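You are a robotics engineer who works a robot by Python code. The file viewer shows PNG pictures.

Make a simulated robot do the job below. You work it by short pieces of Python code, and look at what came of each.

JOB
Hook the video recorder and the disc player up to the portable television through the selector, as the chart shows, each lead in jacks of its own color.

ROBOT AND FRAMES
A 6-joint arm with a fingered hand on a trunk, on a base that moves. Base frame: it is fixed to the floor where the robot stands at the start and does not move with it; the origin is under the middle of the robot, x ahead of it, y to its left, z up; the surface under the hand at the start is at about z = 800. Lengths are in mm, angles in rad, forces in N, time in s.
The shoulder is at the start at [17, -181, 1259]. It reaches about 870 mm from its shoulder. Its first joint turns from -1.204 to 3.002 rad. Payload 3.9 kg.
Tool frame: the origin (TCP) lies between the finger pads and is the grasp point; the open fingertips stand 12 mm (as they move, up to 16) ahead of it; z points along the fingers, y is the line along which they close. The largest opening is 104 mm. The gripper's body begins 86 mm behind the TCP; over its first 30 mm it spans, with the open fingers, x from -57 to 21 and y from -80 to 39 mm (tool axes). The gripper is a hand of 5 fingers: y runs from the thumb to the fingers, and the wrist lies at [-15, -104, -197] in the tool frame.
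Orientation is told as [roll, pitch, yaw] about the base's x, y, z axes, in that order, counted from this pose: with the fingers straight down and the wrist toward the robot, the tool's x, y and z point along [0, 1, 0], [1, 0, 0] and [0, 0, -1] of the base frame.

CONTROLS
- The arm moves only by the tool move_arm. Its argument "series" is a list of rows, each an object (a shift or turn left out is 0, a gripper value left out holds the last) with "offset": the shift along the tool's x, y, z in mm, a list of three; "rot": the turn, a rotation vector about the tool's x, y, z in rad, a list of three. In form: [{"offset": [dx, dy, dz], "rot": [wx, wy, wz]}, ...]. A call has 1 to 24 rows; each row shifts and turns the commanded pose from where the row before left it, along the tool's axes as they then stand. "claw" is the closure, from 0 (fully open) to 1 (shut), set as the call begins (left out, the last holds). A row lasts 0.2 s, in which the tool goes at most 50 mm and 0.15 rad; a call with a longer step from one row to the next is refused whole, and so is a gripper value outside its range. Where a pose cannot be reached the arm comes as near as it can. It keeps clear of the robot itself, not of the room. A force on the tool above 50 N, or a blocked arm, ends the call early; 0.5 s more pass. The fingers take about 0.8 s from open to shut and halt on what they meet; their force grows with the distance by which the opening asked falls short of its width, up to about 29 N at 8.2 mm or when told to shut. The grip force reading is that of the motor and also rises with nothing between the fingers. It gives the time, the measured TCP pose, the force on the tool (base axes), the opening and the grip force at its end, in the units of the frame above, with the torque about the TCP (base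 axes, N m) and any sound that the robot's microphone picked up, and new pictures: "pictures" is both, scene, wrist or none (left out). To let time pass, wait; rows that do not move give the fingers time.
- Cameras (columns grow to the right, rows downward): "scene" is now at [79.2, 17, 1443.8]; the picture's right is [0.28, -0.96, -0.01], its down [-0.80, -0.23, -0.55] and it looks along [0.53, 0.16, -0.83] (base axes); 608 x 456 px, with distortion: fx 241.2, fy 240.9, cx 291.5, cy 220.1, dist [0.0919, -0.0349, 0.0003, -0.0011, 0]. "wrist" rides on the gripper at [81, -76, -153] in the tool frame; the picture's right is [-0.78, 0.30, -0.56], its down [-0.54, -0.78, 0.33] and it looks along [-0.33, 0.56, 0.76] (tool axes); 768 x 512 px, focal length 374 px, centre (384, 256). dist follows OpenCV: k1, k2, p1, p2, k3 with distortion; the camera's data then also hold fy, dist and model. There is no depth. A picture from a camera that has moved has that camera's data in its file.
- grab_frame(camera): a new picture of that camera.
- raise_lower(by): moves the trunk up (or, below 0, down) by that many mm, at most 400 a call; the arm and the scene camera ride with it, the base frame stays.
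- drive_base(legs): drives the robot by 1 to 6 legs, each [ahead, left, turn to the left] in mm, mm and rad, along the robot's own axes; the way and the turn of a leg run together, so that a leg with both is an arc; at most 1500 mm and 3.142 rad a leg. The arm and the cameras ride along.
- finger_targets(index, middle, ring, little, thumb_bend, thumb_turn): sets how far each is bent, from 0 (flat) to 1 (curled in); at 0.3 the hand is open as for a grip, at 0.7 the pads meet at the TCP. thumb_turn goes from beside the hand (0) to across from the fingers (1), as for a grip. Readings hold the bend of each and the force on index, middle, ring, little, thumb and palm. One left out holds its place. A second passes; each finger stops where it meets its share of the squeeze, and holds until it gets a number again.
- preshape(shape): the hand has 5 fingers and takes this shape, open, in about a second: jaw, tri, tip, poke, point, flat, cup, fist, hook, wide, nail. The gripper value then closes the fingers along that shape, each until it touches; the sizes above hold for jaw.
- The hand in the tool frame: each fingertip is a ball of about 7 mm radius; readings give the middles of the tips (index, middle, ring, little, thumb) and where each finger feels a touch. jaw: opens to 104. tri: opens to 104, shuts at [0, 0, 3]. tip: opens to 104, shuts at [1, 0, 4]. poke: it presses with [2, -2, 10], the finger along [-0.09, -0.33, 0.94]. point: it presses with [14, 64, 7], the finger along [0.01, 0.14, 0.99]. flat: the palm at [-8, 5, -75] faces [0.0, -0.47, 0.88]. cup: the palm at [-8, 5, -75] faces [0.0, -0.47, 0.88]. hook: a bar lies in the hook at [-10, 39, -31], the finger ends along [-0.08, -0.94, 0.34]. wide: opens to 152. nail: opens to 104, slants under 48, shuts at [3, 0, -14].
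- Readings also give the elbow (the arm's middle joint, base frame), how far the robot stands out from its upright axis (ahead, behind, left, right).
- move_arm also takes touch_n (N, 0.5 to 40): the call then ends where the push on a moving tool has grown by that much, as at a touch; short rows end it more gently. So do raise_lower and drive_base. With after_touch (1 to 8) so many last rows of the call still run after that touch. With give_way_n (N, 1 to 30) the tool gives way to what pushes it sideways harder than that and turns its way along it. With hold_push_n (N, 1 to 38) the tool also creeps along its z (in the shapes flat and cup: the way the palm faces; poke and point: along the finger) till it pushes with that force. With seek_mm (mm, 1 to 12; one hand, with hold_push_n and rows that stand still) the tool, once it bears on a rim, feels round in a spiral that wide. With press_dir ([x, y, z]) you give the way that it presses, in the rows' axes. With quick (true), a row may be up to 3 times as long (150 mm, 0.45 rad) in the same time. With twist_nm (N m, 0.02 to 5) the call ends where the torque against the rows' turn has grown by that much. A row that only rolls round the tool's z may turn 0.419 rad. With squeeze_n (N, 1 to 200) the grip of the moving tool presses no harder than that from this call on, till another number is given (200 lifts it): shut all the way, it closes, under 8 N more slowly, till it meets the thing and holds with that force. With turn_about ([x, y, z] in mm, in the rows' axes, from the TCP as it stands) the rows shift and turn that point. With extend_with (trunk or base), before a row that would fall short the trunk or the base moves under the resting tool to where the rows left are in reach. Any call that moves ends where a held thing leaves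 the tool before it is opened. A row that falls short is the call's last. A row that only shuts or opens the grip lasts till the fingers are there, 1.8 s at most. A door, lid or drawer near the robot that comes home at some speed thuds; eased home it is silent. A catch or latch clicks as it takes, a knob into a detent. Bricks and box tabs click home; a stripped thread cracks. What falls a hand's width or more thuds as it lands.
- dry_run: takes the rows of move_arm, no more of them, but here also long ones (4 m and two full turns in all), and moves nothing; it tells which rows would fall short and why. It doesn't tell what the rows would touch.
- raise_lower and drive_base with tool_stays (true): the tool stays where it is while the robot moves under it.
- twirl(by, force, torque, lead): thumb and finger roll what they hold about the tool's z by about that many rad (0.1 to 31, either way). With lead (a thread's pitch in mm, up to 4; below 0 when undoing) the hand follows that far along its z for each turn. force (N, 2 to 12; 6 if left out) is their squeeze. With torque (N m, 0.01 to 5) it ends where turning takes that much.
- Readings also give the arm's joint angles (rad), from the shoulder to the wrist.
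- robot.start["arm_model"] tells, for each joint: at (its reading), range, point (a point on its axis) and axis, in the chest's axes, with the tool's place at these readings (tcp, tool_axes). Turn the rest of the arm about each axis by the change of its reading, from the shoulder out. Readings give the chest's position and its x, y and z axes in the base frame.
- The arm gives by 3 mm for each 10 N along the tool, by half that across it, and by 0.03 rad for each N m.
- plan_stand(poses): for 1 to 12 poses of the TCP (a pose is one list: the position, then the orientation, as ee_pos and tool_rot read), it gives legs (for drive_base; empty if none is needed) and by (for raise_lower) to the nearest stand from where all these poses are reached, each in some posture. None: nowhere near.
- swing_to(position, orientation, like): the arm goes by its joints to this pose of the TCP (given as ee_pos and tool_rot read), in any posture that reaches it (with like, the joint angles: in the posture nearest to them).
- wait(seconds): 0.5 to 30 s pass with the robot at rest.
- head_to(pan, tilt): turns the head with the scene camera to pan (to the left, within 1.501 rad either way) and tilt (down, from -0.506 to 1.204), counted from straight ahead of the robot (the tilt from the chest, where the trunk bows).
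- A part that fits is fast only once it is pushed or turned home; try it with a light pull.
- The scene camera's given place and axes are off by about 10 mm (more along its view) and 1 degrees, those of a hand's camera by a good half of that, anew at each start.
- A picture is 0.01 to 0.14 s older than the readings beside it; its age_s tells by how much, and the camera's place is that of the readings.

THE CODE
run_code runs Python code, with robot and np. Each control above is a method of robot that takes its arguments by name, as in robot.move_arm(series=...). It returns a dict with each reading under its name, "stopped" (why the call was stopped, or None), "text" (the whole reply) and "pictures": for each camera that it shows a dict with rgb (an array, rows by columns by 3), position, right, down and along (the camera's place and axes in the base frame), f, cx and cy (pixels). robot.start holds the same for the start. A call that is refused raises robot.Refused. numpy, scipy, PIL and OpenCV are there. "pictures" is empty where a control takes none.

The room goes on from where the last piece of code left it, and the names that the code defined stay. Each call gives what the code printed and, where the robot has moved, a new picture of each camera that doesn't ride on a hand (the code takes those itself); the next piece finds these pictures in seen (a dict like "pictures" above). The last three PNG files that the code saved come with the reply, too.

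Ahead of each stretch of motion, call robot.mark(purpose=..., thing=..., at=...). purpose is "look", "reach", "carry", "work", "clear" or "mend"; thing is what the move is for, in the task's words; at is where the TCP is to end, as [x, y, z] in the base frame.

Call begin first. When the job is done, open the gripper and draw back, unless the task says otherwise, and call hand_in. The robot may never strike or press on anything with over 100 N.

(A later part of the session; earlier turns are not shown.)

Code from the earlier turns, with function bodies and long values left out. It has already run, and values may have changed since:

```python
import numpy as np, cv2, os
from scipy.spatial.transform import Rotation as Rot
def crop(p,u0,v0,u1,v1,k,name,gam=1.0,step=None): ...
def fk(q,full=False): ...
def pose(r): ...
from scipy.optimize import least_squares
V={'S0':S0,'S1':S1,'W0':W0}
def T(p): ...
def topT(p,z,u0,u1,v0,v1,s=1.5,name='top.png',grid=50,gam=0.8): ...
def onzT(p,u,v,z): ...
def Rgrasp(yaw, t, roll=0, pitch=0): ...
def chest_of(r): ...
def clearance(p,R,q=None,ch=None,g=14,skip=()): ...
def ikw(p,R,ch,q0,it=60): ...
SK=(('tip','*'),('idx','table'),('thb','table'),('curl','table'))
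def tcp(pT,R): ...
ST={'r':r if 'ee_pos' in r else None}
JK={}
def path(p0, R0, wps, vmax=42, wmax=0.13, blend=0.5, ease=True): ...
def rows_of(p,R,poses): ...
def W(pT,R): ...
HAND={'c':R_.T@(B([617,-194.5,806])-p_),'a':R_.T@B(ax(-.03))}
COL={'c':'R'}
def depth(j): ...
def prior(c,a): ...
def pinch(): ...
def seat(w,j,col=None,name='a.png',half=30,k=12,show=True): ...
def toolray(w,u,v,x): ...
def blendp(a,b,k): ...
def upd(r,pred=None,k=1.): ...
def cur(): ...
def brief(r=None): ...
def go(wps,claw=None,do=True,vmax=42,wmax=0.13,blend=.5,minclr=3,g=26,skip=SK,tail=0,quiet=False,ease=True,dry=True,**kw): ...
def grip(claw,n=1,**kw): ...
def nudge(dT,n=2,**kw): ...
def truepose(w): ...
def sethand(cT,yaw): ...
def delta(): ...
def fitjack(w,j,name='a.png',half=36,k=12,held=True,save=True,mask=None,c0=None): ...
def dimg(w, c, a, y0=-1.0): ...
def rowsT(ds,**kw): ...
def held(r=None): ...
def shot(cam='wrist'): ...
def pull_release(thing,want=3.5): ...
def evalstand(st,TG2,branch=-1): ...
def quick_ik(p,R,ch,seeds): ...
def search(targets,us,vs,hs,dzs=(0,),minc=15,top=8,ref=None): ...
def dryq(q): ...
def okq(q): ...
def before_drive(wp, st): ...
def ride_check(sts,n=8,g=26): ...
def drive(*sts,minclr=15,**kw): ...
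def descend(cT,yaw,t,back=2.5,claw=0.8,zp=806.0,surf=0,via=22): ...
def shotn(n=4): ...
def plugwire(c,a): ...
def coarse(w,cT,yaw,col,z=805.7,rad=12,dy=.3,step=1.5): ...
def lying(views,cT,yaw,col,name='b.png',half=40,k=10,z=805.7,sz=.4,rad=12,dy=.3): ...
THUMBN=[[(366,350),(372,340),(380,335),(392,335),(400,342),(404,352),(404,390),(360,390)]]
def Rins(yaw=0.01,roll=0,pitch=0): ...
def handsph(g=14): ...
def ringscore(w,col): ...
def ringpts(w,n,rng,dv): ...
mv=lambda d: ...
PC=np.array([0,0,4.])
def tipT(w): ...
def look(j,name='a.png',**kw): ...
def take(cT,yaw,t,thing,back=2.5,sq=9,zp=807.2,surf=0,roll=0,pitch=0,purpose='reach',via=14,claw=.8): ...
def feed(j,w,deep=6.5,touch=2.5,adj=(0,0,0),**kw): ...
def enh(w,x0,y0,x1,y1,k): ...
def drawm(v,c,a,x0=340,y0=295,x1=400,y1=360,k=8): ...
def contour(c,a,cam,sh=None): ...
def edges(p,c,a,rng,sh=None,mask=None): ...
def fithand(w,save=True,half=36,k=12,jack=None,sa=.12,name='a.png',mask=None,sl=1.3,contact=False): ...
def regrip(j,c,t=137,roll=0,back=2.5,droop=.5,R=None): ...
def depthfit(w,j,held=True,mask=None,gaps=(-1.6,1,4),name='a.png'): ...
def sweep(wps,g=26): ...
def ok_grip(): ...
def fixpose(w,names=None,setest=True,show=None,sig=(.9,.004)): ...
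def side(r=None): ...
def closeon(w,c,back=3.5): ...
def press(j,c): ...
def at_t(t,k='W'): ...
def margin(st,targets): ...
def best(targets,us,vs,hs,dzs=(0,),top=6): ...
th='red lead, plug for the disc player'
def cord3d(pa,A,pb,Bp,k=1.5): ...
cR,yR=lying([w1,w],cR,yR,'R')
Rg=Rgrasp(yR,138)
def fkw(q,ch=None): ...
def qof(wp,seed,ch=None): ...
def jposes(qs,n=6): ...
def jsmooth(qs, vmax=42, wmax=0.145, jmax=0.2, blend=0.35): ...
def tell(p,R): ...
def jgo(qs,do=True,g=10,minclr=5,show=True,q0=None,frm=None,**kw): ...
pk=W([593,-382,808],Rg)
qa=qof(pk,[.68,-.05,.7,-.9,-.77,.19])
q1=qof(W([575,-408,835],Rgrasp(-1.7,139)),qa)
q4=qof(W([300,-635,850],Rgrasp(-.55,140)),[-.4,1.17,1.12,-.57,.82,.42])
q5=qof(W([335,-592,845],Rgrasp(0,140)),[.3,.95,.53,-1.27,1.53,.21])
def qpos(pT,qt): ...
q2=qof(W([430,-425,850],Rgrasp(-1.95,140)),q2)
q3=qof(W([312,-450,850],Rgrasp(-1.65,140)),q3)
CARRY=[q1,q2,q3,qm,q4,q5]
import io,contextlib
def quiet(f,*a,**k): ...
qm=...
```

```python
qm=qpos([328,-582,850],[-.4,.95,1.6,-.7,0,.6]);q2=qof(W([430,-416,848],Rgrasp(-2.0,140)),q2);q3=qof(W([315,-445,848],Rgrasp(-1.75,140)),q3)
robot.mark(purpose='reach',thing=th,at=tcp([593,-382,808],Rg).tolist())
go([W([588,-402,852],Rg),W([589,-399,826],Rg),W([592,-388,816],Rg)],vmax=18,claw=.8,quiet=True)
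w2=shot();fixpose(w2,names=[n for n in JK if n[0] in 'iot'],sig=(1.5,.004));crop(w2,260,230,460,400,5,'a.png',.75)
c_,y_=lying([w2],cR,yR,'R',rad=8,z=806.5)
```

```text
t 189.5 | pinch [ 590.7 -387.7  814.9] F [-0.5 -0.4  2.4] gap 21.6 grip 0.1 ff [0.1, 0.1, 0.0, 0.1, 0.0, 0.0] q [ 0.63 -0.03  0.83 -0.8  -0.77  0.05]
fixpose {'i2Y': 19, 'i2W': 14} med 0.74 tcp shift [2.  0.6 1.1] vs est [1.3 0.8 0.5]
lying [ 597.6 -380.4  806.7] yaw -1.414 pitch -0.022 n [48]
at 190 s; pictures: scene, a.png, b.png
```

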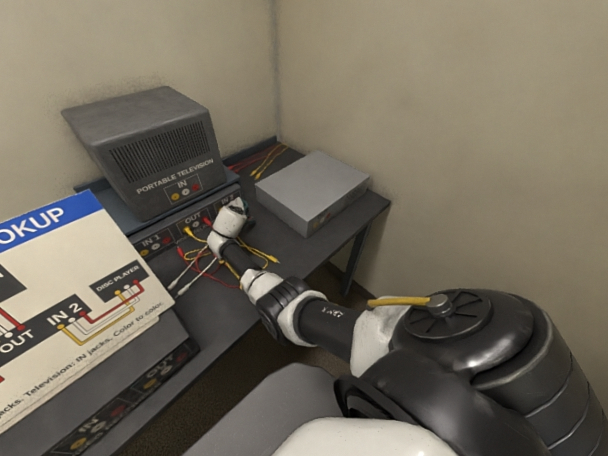

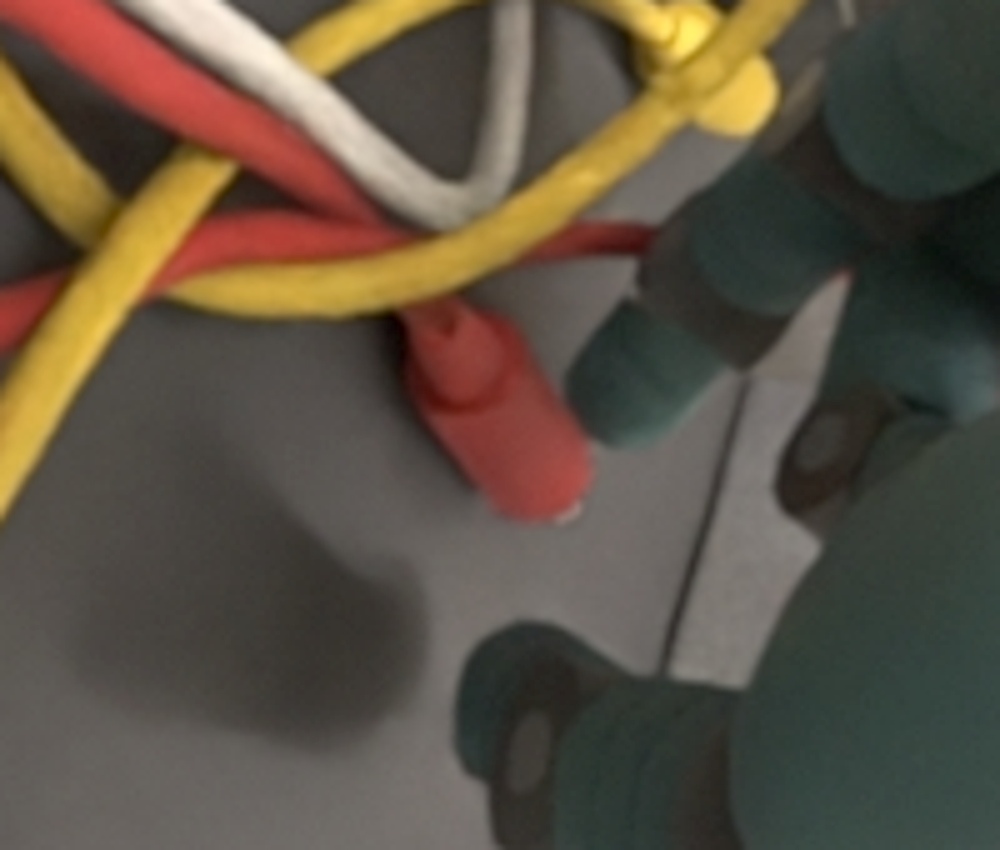

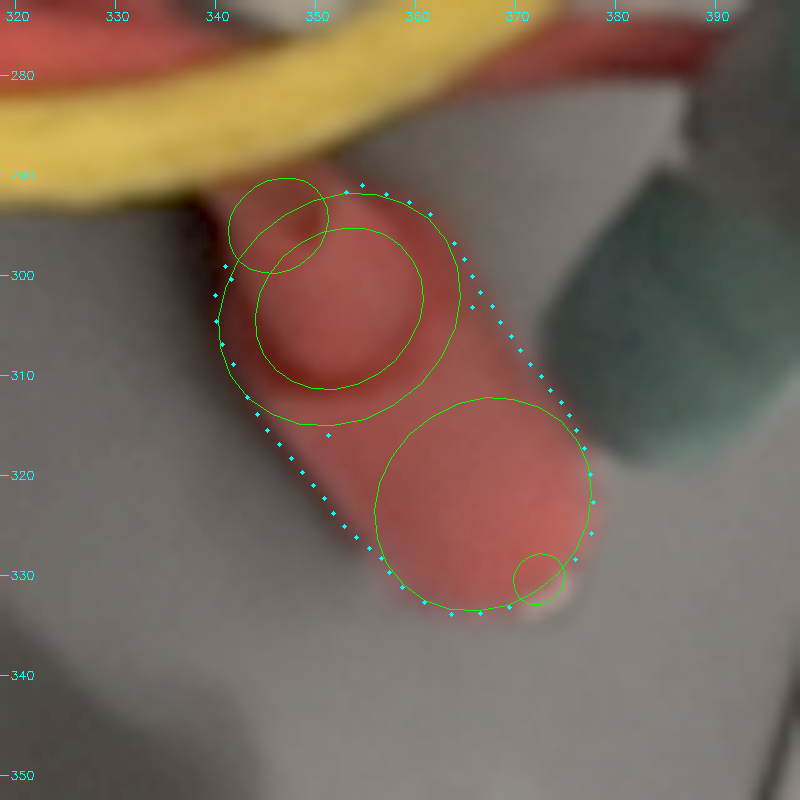

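```python
take(c_,-1.46,138,th,back=0,pitch=-.03)
if ok_grip():
    robot.mark(purpose='carry',thing=th,at=fkw(q5)[0].tolist())
    jgo([q1,q2,q3],show=False,vmax=36)
    w=shot();COL.update(c='R',ring=False);crop(w,0,0,768,512,1.5,'b.png',.75);fithand(w,sl=2.5)
```

```text
t 190.6 | pinch [ 595.5 -383.   807.6] F [-1.1 -2.8  4.7] gap 21.1 grip 0.1 ff [0.7, 0.0, 0.0, 0.0, 0.7, 0.0] q [ 0.61 -0.03  0.85 -0.73 -0.7  -0.06]
   >> touch: [[2.9, 19.1, 11.8], -, -, -, [3.5, -22.2, 12.0]]
   miss [-2.1 -2.6  0.4]
t 191.8 | pinch [ 595.1 -381.7  809.4] F [ 1.2 -1.4  3.5] gap 3.7 grip 8.5 ff [8.9, 0.0, 0.0, 0.1, 7.6, 0.1] q [ 0.61 -0.03  0.86 -0.72 -0.71 -0.07]
   >> touch: [[1.5, 5.4, 5.7], -, -, -, [1.4, -7.4, 3.5]]
hand [ 2.4 -0.6  6.6] [-0.72 -0.    0.69] (3.5, 0.0)
rows 11 [(25.0, 'curl', 'disc', 8), (38.0, 'curl', 'sel', 0), (56.0, 'palm', 'table', 0), (66.0, 'curl', 'shelf', 0)]
t 194.5 | pinch [ 358.  -442.5  838.8] F [ 0.3  0.4 -1.3] gap 0.0 grip 9.5 ff [0.0, 0.0, 0.1, 0.0, 0.1, 0.1] q [ 0.04  0.1   1.77 -0.65 -1.24  0.05]
   >> stopped in row 11: the held thing left the tool; the commanded pose is now the measured one
   miss [ 43.1   1.2 -10. ]
in hand c [ 1.  -0.7  6.4] a [-0.697  0.055  0.715] out,ahead (2.4, 0.9) | yaw,pitch [-104.6   -5.8] n [0, 0, 0, 0, 2]
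at 195 s; pictures: scene, b.png, a.png
```

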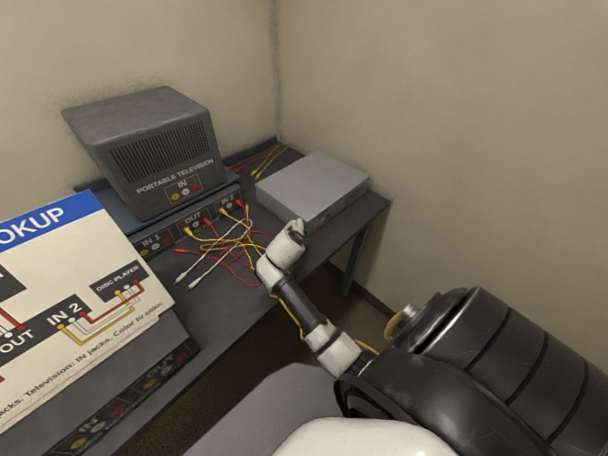

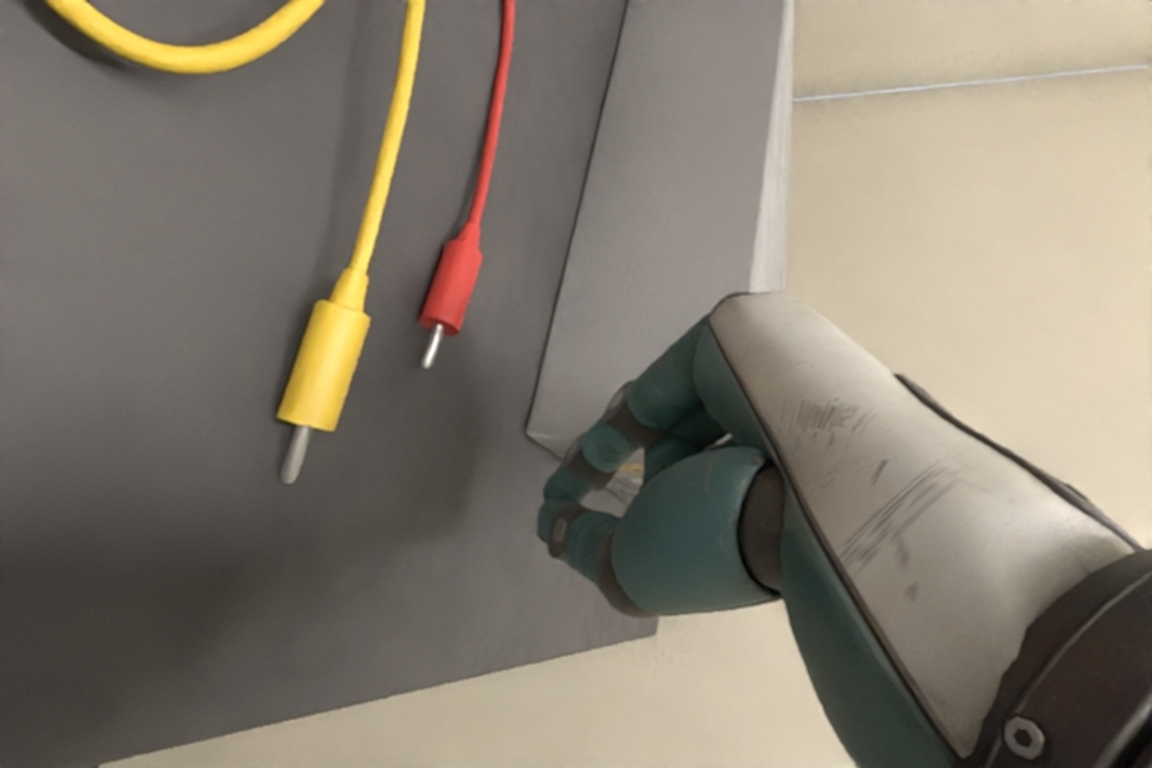

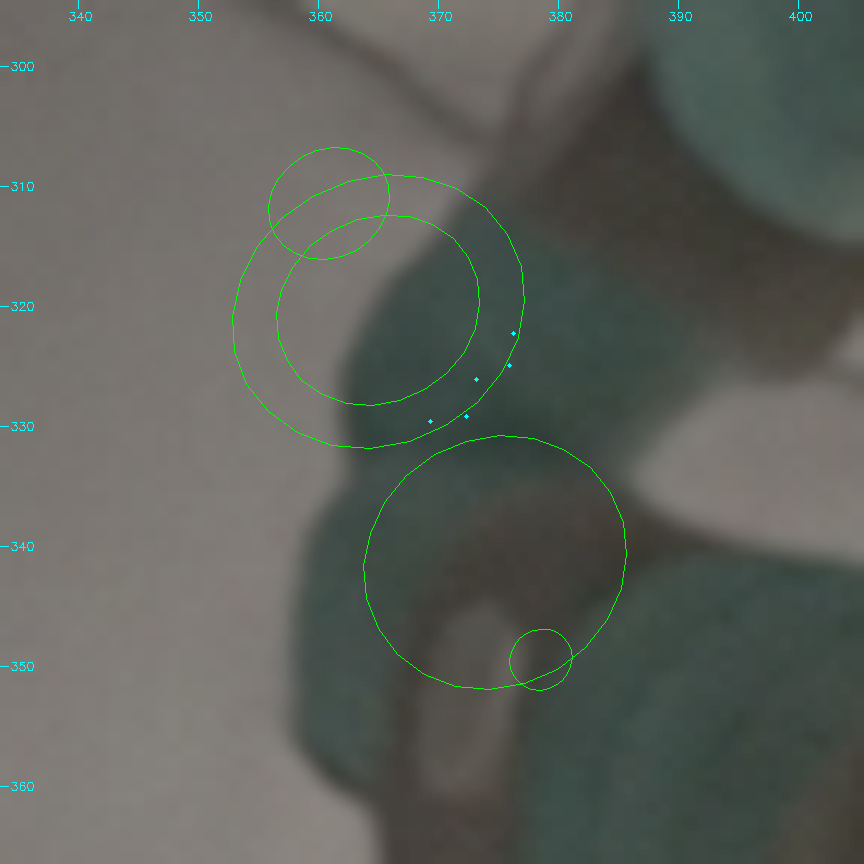

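```python
s=shot('scene');topT(s,808,330,720,-500,-20,2.5,'a.png');crop(s,160,190,300,300,8,'b.png',.75);
```

```text
at 195 s; pictures: a.png, b.png
```

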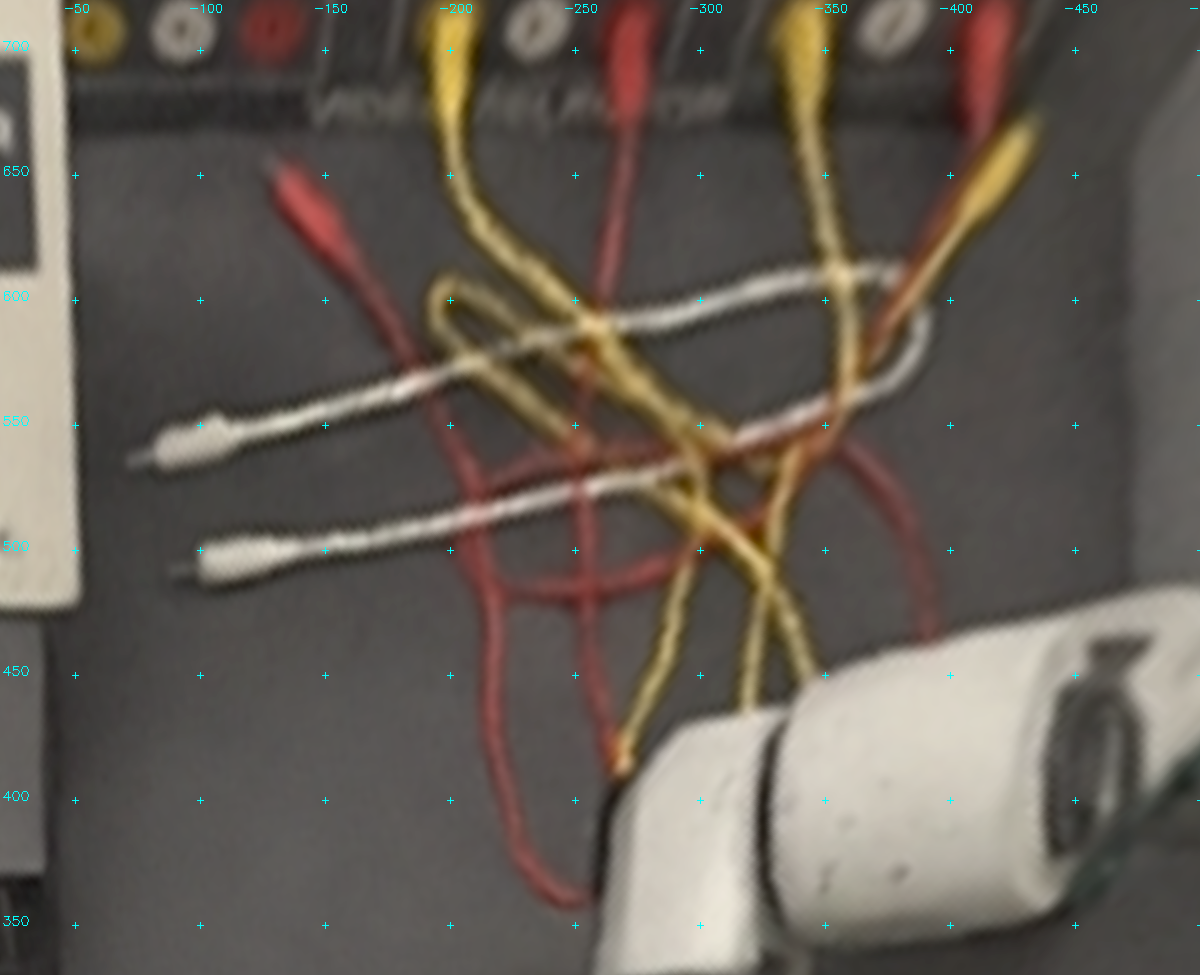

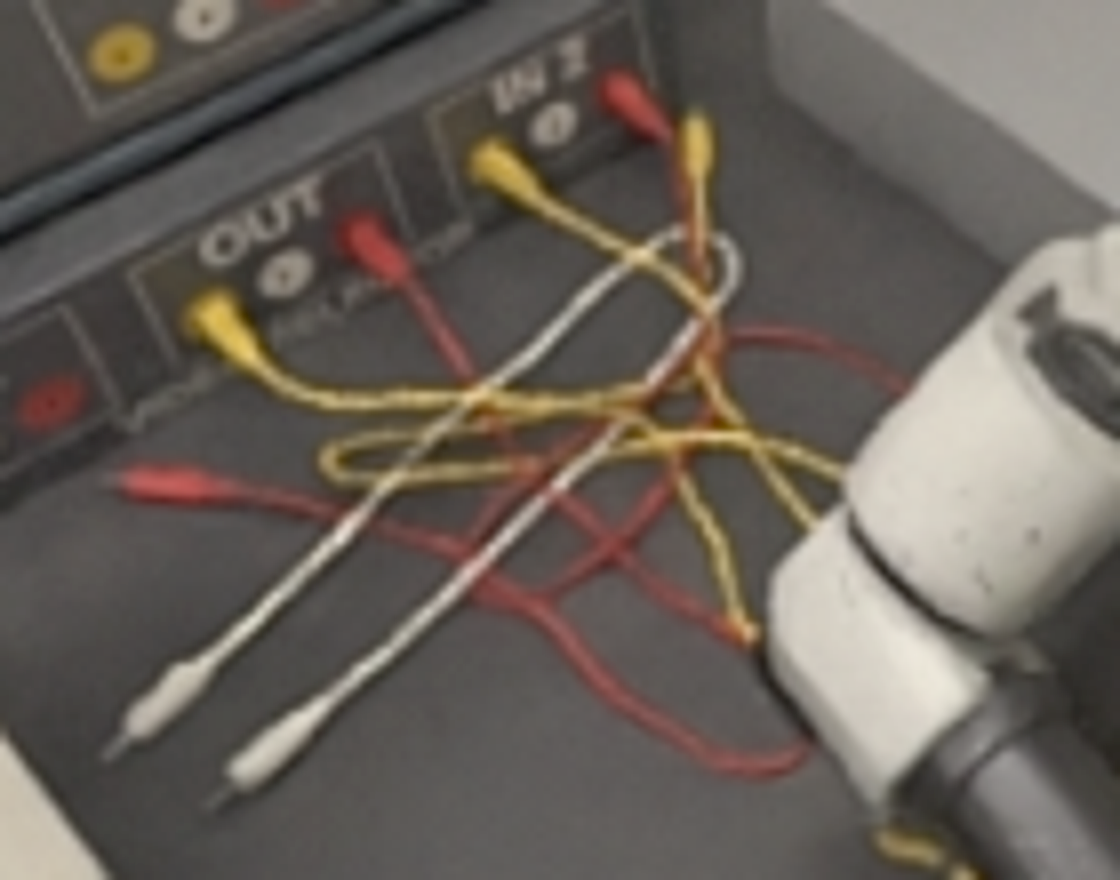

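```python
cR,yR=lying([w],onzT(w,300,193,806),-2.6,'R',name='a.png',dy=.5)
cY,yY=lying([w],onzT(w,216,243,806),-2.6,'Y',name='b.png',dy=.5)
for n,v in V.items():
    if 'r' in v and v['r']['shape']=='nail' and n[0]=='W': print(n,v['r']['t'],v['r']['finger_gap'],v['r']['fingertips'][0],v['r']['fingertips'][4],v['r']['bend'])
print(THUMBN)
topT(w,806,340,520,-480,-300,4,'c.png');
```

```text
lying [ 410.7 -394.9  805.9] yaw 3.121 pitch -0.018 n [50]
lying [ 367.7 -358.2  806.3] yaw -3.057 pitch -0.051 n [47]
W18 43.7 31.6 [2.0, 20.8, -14.9] [1.9, -23.2, -14.7] [0.71, 0.93, 0.95, 0.96, 0.45, 1.0]
W41 102.8 20.9 [3.2, 18.3, -14.2] [1.7, -17.8, -15.4] [0.72, 0.93, 0.95, 0.96, 0.5, 1.0]
W42 103.8 22.6 [2.9, 19.3, -14.8] [2.1, -18.2, -15.4] [0.72, 0.93, 0.95, 0.96, 0.5, 1.0]
W43 106.4 9.7 [4.4, 11.6, -13.7] [3.1, -13.3, -15.7] [0.74, 0.94, 0.97, 0.98, 0.5, 1.0]
W44 109.1 8.5 [2.7, 10.0, -13.5] [3.0, -13.3, -14.4] [0.74, 0.98, 1.0, 1.0, 0.5, 1.0]
W45 110.7 8.5 [2.7, 10.0, -13.5] [4.1, -13.4, -15.8] [0.74, 0.98, 1.0, 1.0, 0.5, 1.0]
W46 112.9 7.5 [4.0, 10.2, -12.6] [4.1, -13.4, -15.8] [0.74, 0.99, 1.0, 1.0, 0.5, 1.0]
W47 112.9 7.5 [4.0, 10.2, -12.6] [4.1, -13.4, -15.8] [0.74, 0.99, 1.0, 1.0, 0.5, 1.0]
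W48 112.9 7.5 [4.0, 10.2, -12.6] [4.1, -13.4, -15.8] [0.74, 0.99, 1.0, 1.0, 0.5, 1.0]
W49 116.0 6.1 [3.2, 9.7, -14.5] [2.7, -12.8, -14.6] [0.75, 0.98, 1.0, 1.0, 0.5, 1.0]
W50 117.4 0.6 [4.2, 2.7, -15.0] [3.3, -8.4, -17.4] [0.77, 1.0, 1.0, 1.0, 1.0, 1.0]
W51 117.4 0.6 [4.2, 2.7, -15.0] [3.3, -8.4, -17.4] [0.77, 1.0, 1.0, 1.0, 1.0, 1.0]
[[(366, 350), (372, 340), (380, 335), (392, 335), (400, 342), (404, 352), (404, 390), (360, 390)]]
at 195 s; pictures: a.png, b.png, c.png
```

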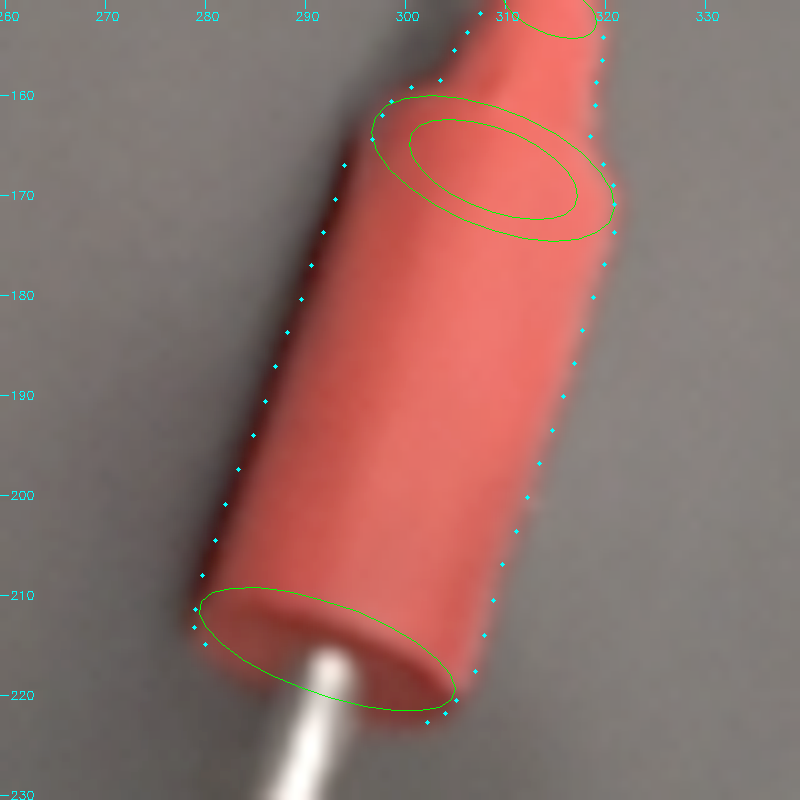

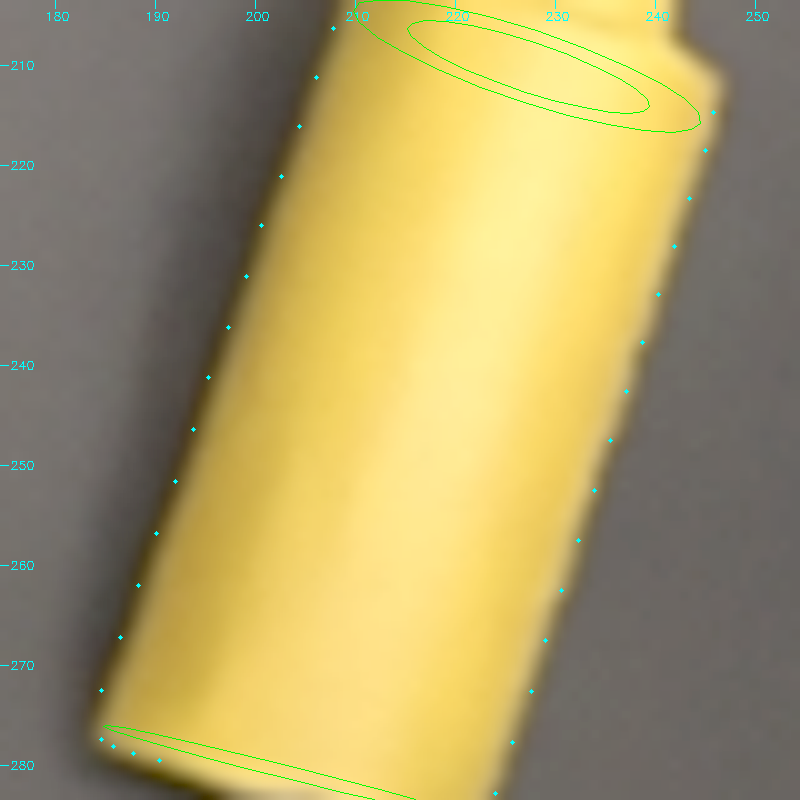

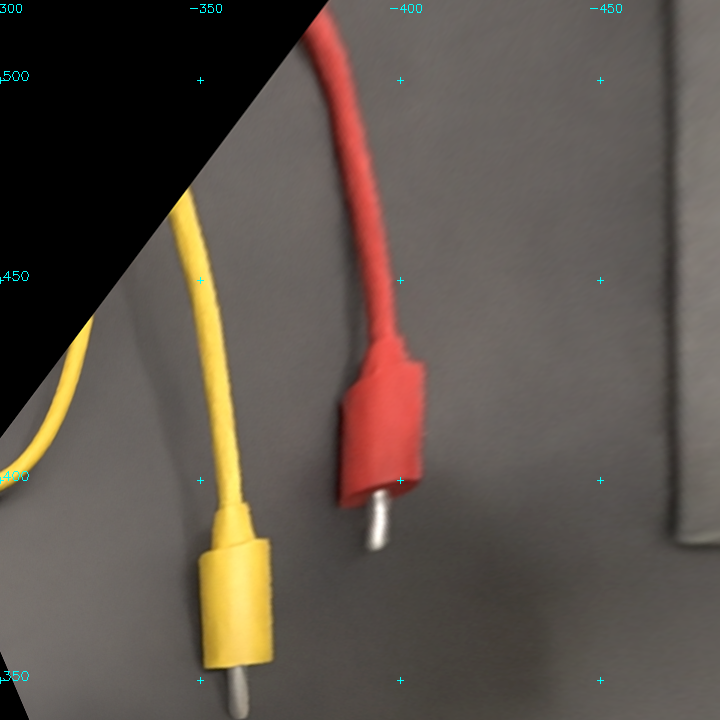

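```python
PCN=np.array([3.5,0,-14.5]);PCT=np.array([0,0,4.])
def shape(n):
    global PC
    PC=PCN if n=='nail' else PCT;ST['shape']=n
shape('nail');ch=chest_of(ST['r'])
for yw in(-3.16,-3.05,-2.95):
    for t in(135,145,155):
        for pT in([411,-395,808],[210,-440,835]):
            R=Rgrasp(yw,t);q,e=ikw(tcp(pT,R),R,ch,np.array([.6,-.1,0,.8,-.9,-1.8,1.1]));print(yw,t,pT,q[[0,1,3,4,5,6]].round(2),round(e,1),clearance(tcp(pT,R),R,q,ch,22,SK)[:2])
shape('tip')
```

```text
-3.16 135 [411, -395, 808] [ 1.04  0.01  0.03 -0.7  -1.69  1.39] 7.4 [(27.0, 'cam', 'table'), (36.0, 'idx', 'disc')]
-3.16 135 [210, -440, 835] [ 0.14  0.2   1.52 -0.68 -2.01  0.91] 44.3 [(54.0, 'cam', 'table'), (100.0, 'cam', 'disc')]
-3.16 145 [411, -395, 808] [ 0.74  0.01  0.62 -0.7  -1.82  1.28] 0.0 [(36.0, 'idx', 'disc'), (41.0, 'palm', 'table')]
-3.16 145 [210, -440, 835] [ 0.06  0.23  1.68 -0.58 -2.01  1.02] 32.6 [(77.0, 'palm', 'table'), (106.0, 'cam', 'disc')]
-3.16 155 [411, -395, 808] [ 0.6   0.02  0.91 -0.68 -1.8   1.29] 0.0 [(36.0, 'idx', 'disc'), (47.0, 'palm', 'table')]
-3.16 155 [210, -440, 835] [-0.03  0.26  1.82 -0.48 -2.01  1.16] 14.7 [(86.0, 'palm', 'table'), (116.0, 'cam', 'disc')]
-3.05 135 [411, -395, 808] [ 0.87 -0.    0.31 -0.78 -1.75  1.22] 0.0 [(27.0, 'cam', 'table'), (39.0, 'idx', 'disc')]
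-3.05 135 [210, -440, 835] [ 0.09  0.19  1.57 -0.73 -2.01  0.83] 21.9 [(54.0, 'cam', 'table'), (113.0, 'palm', 'disc')]
-3.05 145 [411, -395, 808] [ 0.67  0.    0.73 -0.76 -1.78  1.17] 0.0 [(38.0, 'idx', 'disc'), (41.0, 'palm', 'table')]
-3.05 145 [210, -440, 835] [ 0.02  0.22  1.72 -0.62 -2.01  0.94] 10.8 [(76.0, 'palm', 'table'), (123.0, 'palm', 'disc')]
-3.05 155 [411, -395, 808] [ 0.55  0.01  0.99 -0.71 -1.75  1.19] 0.0 [(38.0, 'idx', 'disc'), (47.0, 'palm', 'table')]
-3.05 155 [210, -440, 835] [-0.07  0.26  1.86 -0.5  -1.99  1.08] 0.0 [(85.0, 'palm', 'table'), (132.0, 'palm', 'disc')]
-2.95 135 [411, -395, 808] [ 0.76 -0.01  0.5  -0.84 -1.75  1.1 ] 0.0 [(27.0, 'cam', 'table'), (41.0, 'curl', 'disc')]
-2.95 135 [210, -440, 835] [ 0.05  0.17  1.62 -0.76 -2.01  0.77] 0.9 [(54.0, 'cam', 'table'), (114.0, 'palm', 'disc')]
-2.95 145 [411, -395, 808] [ 0.62 -0.    0.83 -0.8  -1.74  1.08] 0.0 [(40.0, 'curl', 'disc'), (41.0, 'palm', 'table')]
-2.95 145 [210, -440, 835] [-0.02  0.21  1.76 -0.64 -1.98  0.88] 0.0 [(75.0, 'palm', 'table'), (122.0, 'palm', 'disc')]
-2.95 155 [411, -395, 808] [ 0.51  0.01  1.06 -0.74 -1.7   1.1 ] 0.0 [(39.0, 'curl', 'disc'), (47.0, 'palm', 'table')]
-2.95 155 [210, -440, 835] [-0.1   0.26  1.9  -0.51 -1.92  1.01] 0.0 [(84.0, 'palm', 'table'), (130.0, 'palm', 'disc')]
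at 195 s; pictures: none, as the robot has not moved
```

```python
ST['est']=pose(ST['r']);Rg=Rgrasp(-3.08,145)
shape('nail');hp=W([412,-388,880],Rg);tgt=tcp([411,-395,808],Rg);shape('tip')
print(clearance(*hp,g=104,skip=SK)[:3])
robot.mark(purpose='mend',thing=th,at=tgt.tolist())
go([W([375,-420,862],Rgrasp(-2.2,141)),hp],g=4,wmax=.148)
r=upd(robot.preshape(shape='nail'),cur(),.3);shape('nail');brief()
go([W([416,-395,836],Rg)],claw=.79,vmax=14,tail=1,g=40)
w1=shot();cR,yR=lying([w1,w],cR,yR,'R');crop(w1,0,0,768,512,1.5,'a.png',.8);
```

```text
[(17.0, 'idx', 'disc'), (104.0, 'cam', 'sel'), (113.0, 'palm', 'table')]
rows 10 ik err 0.0 jump 0.13 q end [ 0.68 -0.    0.    0.96 -0.8  -1.97  1.03] [(27.0, 'curl', 'disc', 0), (86.0, 'palm', 'table', 0), (104.0, 'cam', 'sel', 9), (118.0, 'hub', 'chart', 4)]
t 197.0 | pinch [ 398.1 -389.   868.4] F [-0.3 -0.4 -0.7] gap 0.0 grip 9.4 ff [0.0, 0.0, 0.1, 0.1, 0.0, 0.1] q [ 0.68 -0.01  0.96 -0.82 -1.98  1.03]
t 197.9 | pinch [ 411.3 -388.6  881.3] F [ 0.7  0.6 -0.4] gap 94.6 grip 0.2 ff [0.0, 0.0, 0.0, 0.1, 0.0, 0.0] q [ 0.68 -0.01  0.97 -0.81 -1.98  1.03]
rows 5 ik err 0.0 jump 0.05 q end [ 0.7   0.01  0.    0.78 -0.76 -1.86  1.14] [(29.0, 'idx', 'disc', 4), (69.0, 'palm', 'table', 4), (90.0, 'cam', 'sel', 4)]
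t 199.9 | pinch [ 414.8 -396.1  835.7] F [-0.1 -0.4 -0.4] gap 24.5 grip 4.2 ff [0.1, 0.1, 0.0, 0.0, 0.1, 0.0] q [ 0.7   0.    0.79 -0.77 -1.86  1.14]
lying [ 408.5 -391.3  805.7] yaw -3.136 pitch -0.022 n [52, 5]
at 200 s; pictures: scene, b.png, a.png
```

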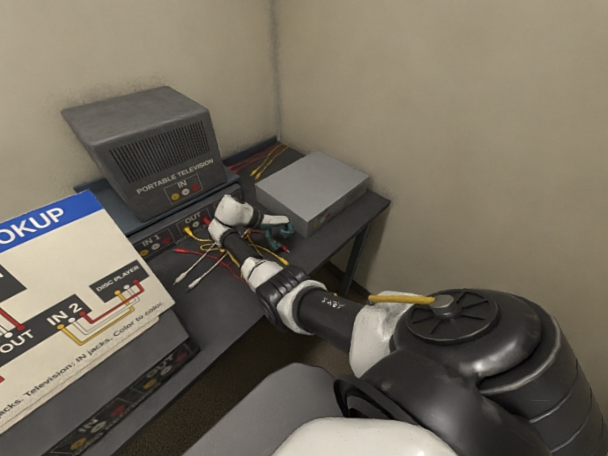

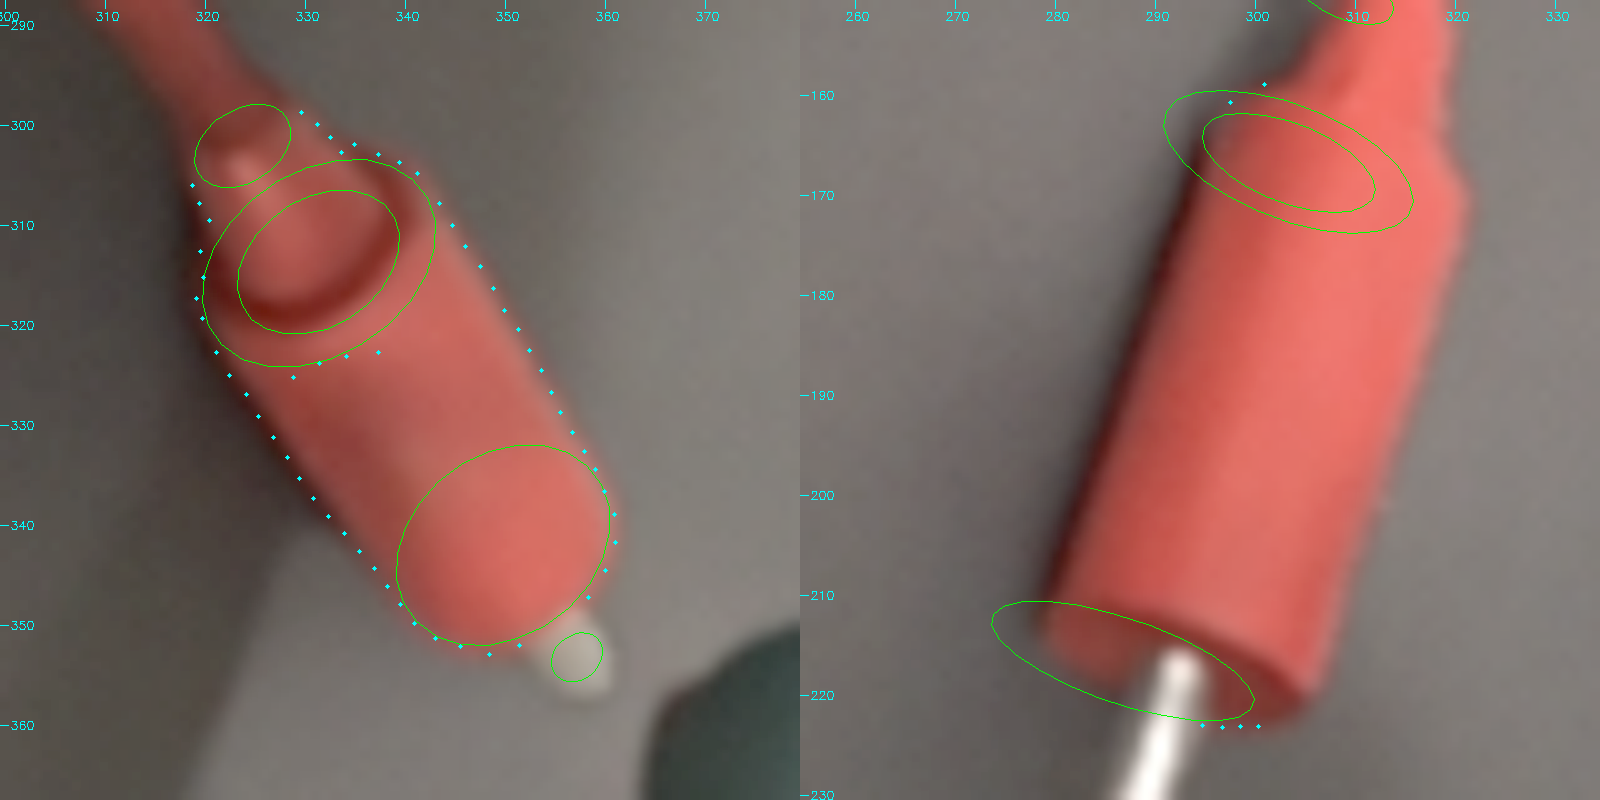

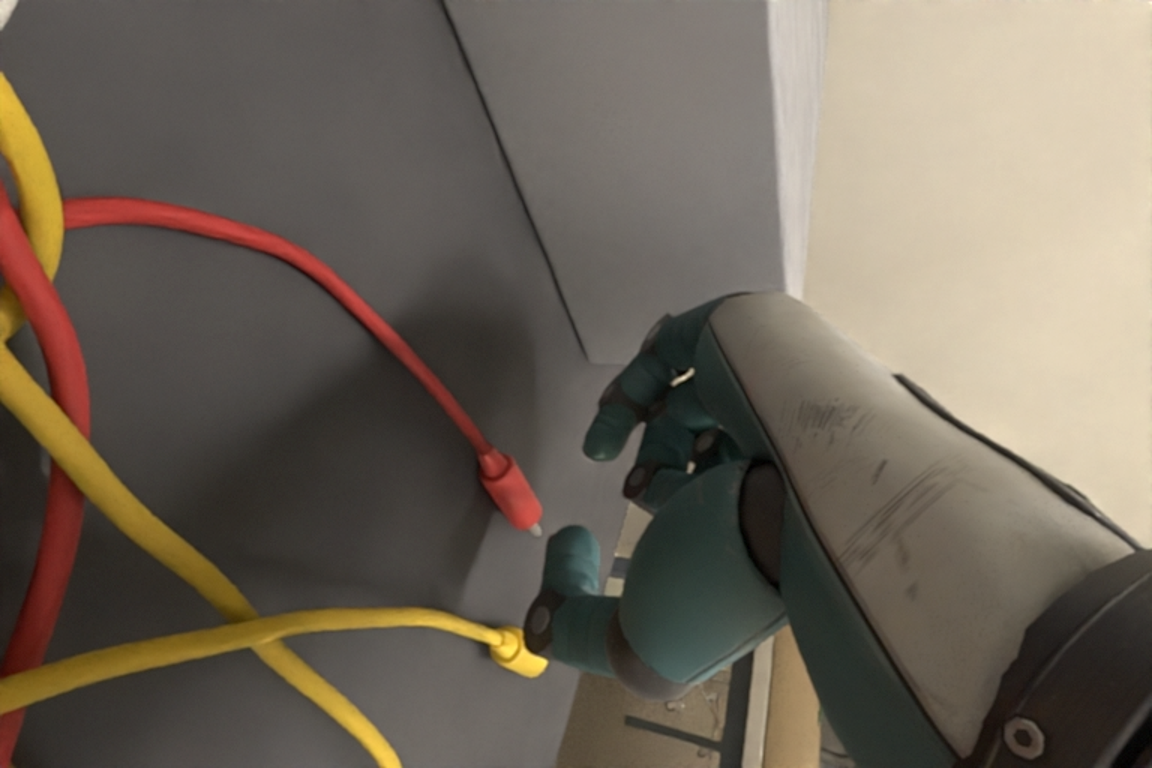

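```python
cR,yR=quiet(lying,[w1],cR,yR,'R',name=None)[0];print(cR,yR);ST['est']=pose(ST['r'])
take(cR,-3.10,145,th,back=1.5,sq=11,zp=806.2,claw=.79,purpose='mend')
HAND['c']=PC+HAND['a']*1.5+np.array([.8,-.8,.8])
if ok_grip():
    robot.mark(purpose='carry',thing=th,at=tcp([230,-450,830],Rgrasp(-2.75,145)).tolist())
    go([W([402,-392,820],Rgrasp(-3.08,145)),W([345,-402,824],Rgrasp(-2.95,145))],vmax=24,g=10,tail=2)
    print(ST['r'].get('mean force'))
    w=shot();COL.update(c='R',ring=False);fithand(w,sl=2.5);s=shot('scene');topT(s,808,330,720,-500,-20,2.5,'b.png')
```

```text
[ 409.117 -391.045  805.97 ] -3.1328647455692984
t 201.1 | pinch [ 410.  -389.3  808.4] F [-1.3 -0.4  5.2] gap 21.8 grip 0.1 ff [3.3, 0.0, 0.0, 0.1, 1.3, 0.0] q [ 0.7  -0.    0.7  -0.74 -1.81  1.22]
   >> touch: [[6.3, 14.5, -6.8], -, -, -, [8.2, -13.9, -7.6]]
t 202.2 | pinch [ 410.7 -391.7  808.4] F [ 0.3 -1.   1.7] gap 10.0 grip 11.0 ff [6.1, 0.0, 0.0, 0.0, 4.5, 0.0] q [ 0.7  -0.    0.7  -0.74 -1.81  1.22]
   >> touch: [[3.5, 4.7, -11.2], -, -, -, [-0.5, -8.2, -11.3]]
hand [  4.3  -0.6 -10.8] [-0.82  0.    0.57] (3.5, 1.5)
rows 5 ik err 0.0 jump 0.16 q end [ 0.39  0.02  0.    1.23 -0.8  -1.86  0.94] [(40.0, 'curl', 'disc', 1), (49.0, 'palm', 'table', 0), (101.0, 'cam', 'sel', 0), (136.0, 'hub', 'chart', 2)]
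t 204.0 | pinch [ 345.1 -400.4  824.8] F [2.3 0.  0.7] gap 7.8 grip 11.0 ff [9.2, 0.0, 0.1, 0.0, 9.6, 0.1] q [ 0.39  0.02  1.25 -0.81 -1.87  0.92]
   >> touch: [[1.3, 3.5, -9.3], -, -, -, [1.8, -8.0, -10.3]]
[2.3, 1.46, 0.25]
in hand c [  6.1  -1.1 -11.1] a [-0.818  0.003  0.576] out,ahead (4.3, -0.2) | yaw,pitch [-168.7   -0.4] n [22, 1, 4, 8, 1]
at 204 s; pictures: scene, a.png, b.png
```

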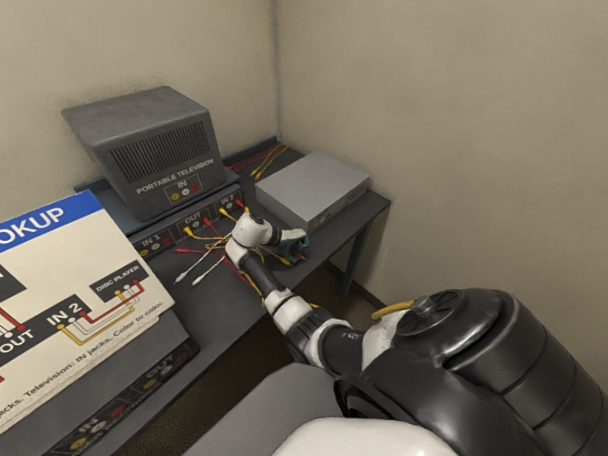

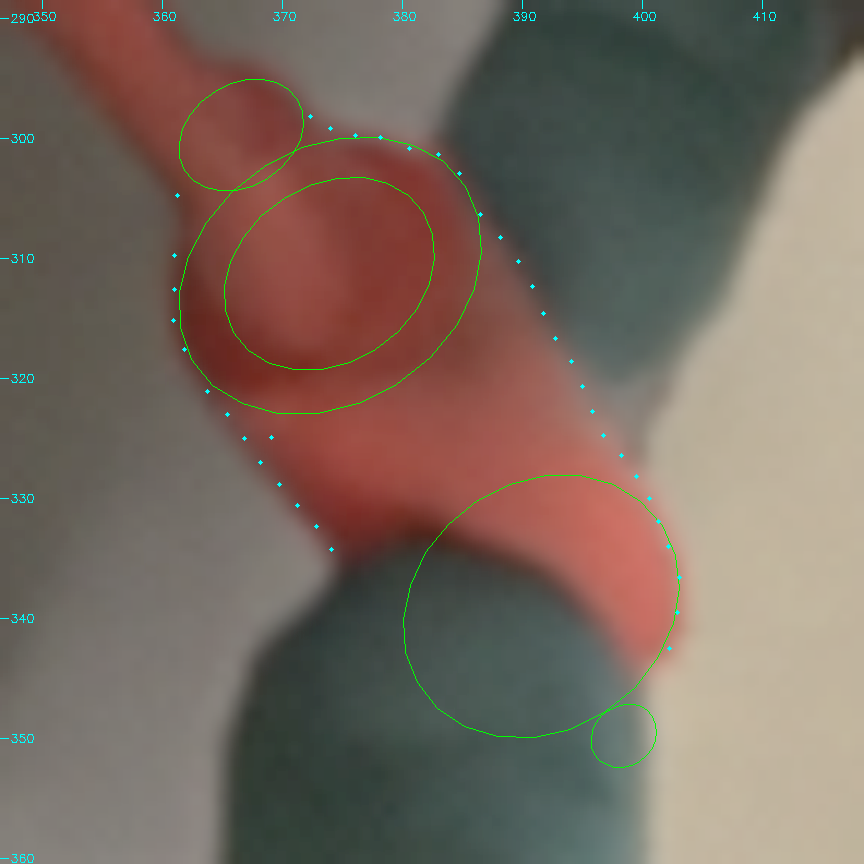

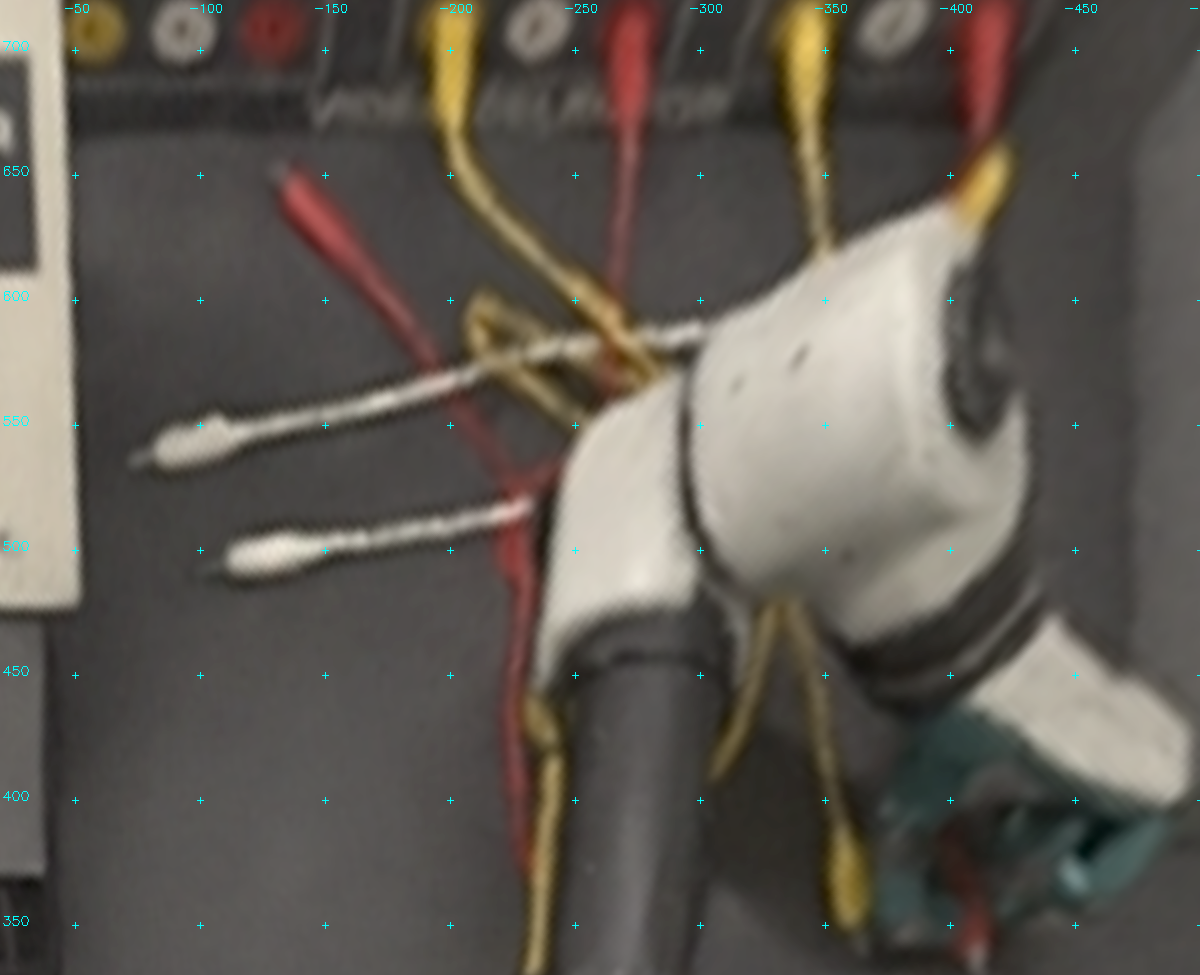

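```python
crop(w,0,0,768,512,1.6,'a.png',.7);crop(w1,0,0,400,512,2,'b.png',.7);
```

```text
at 204 s; pictures: a.png, b.png
```

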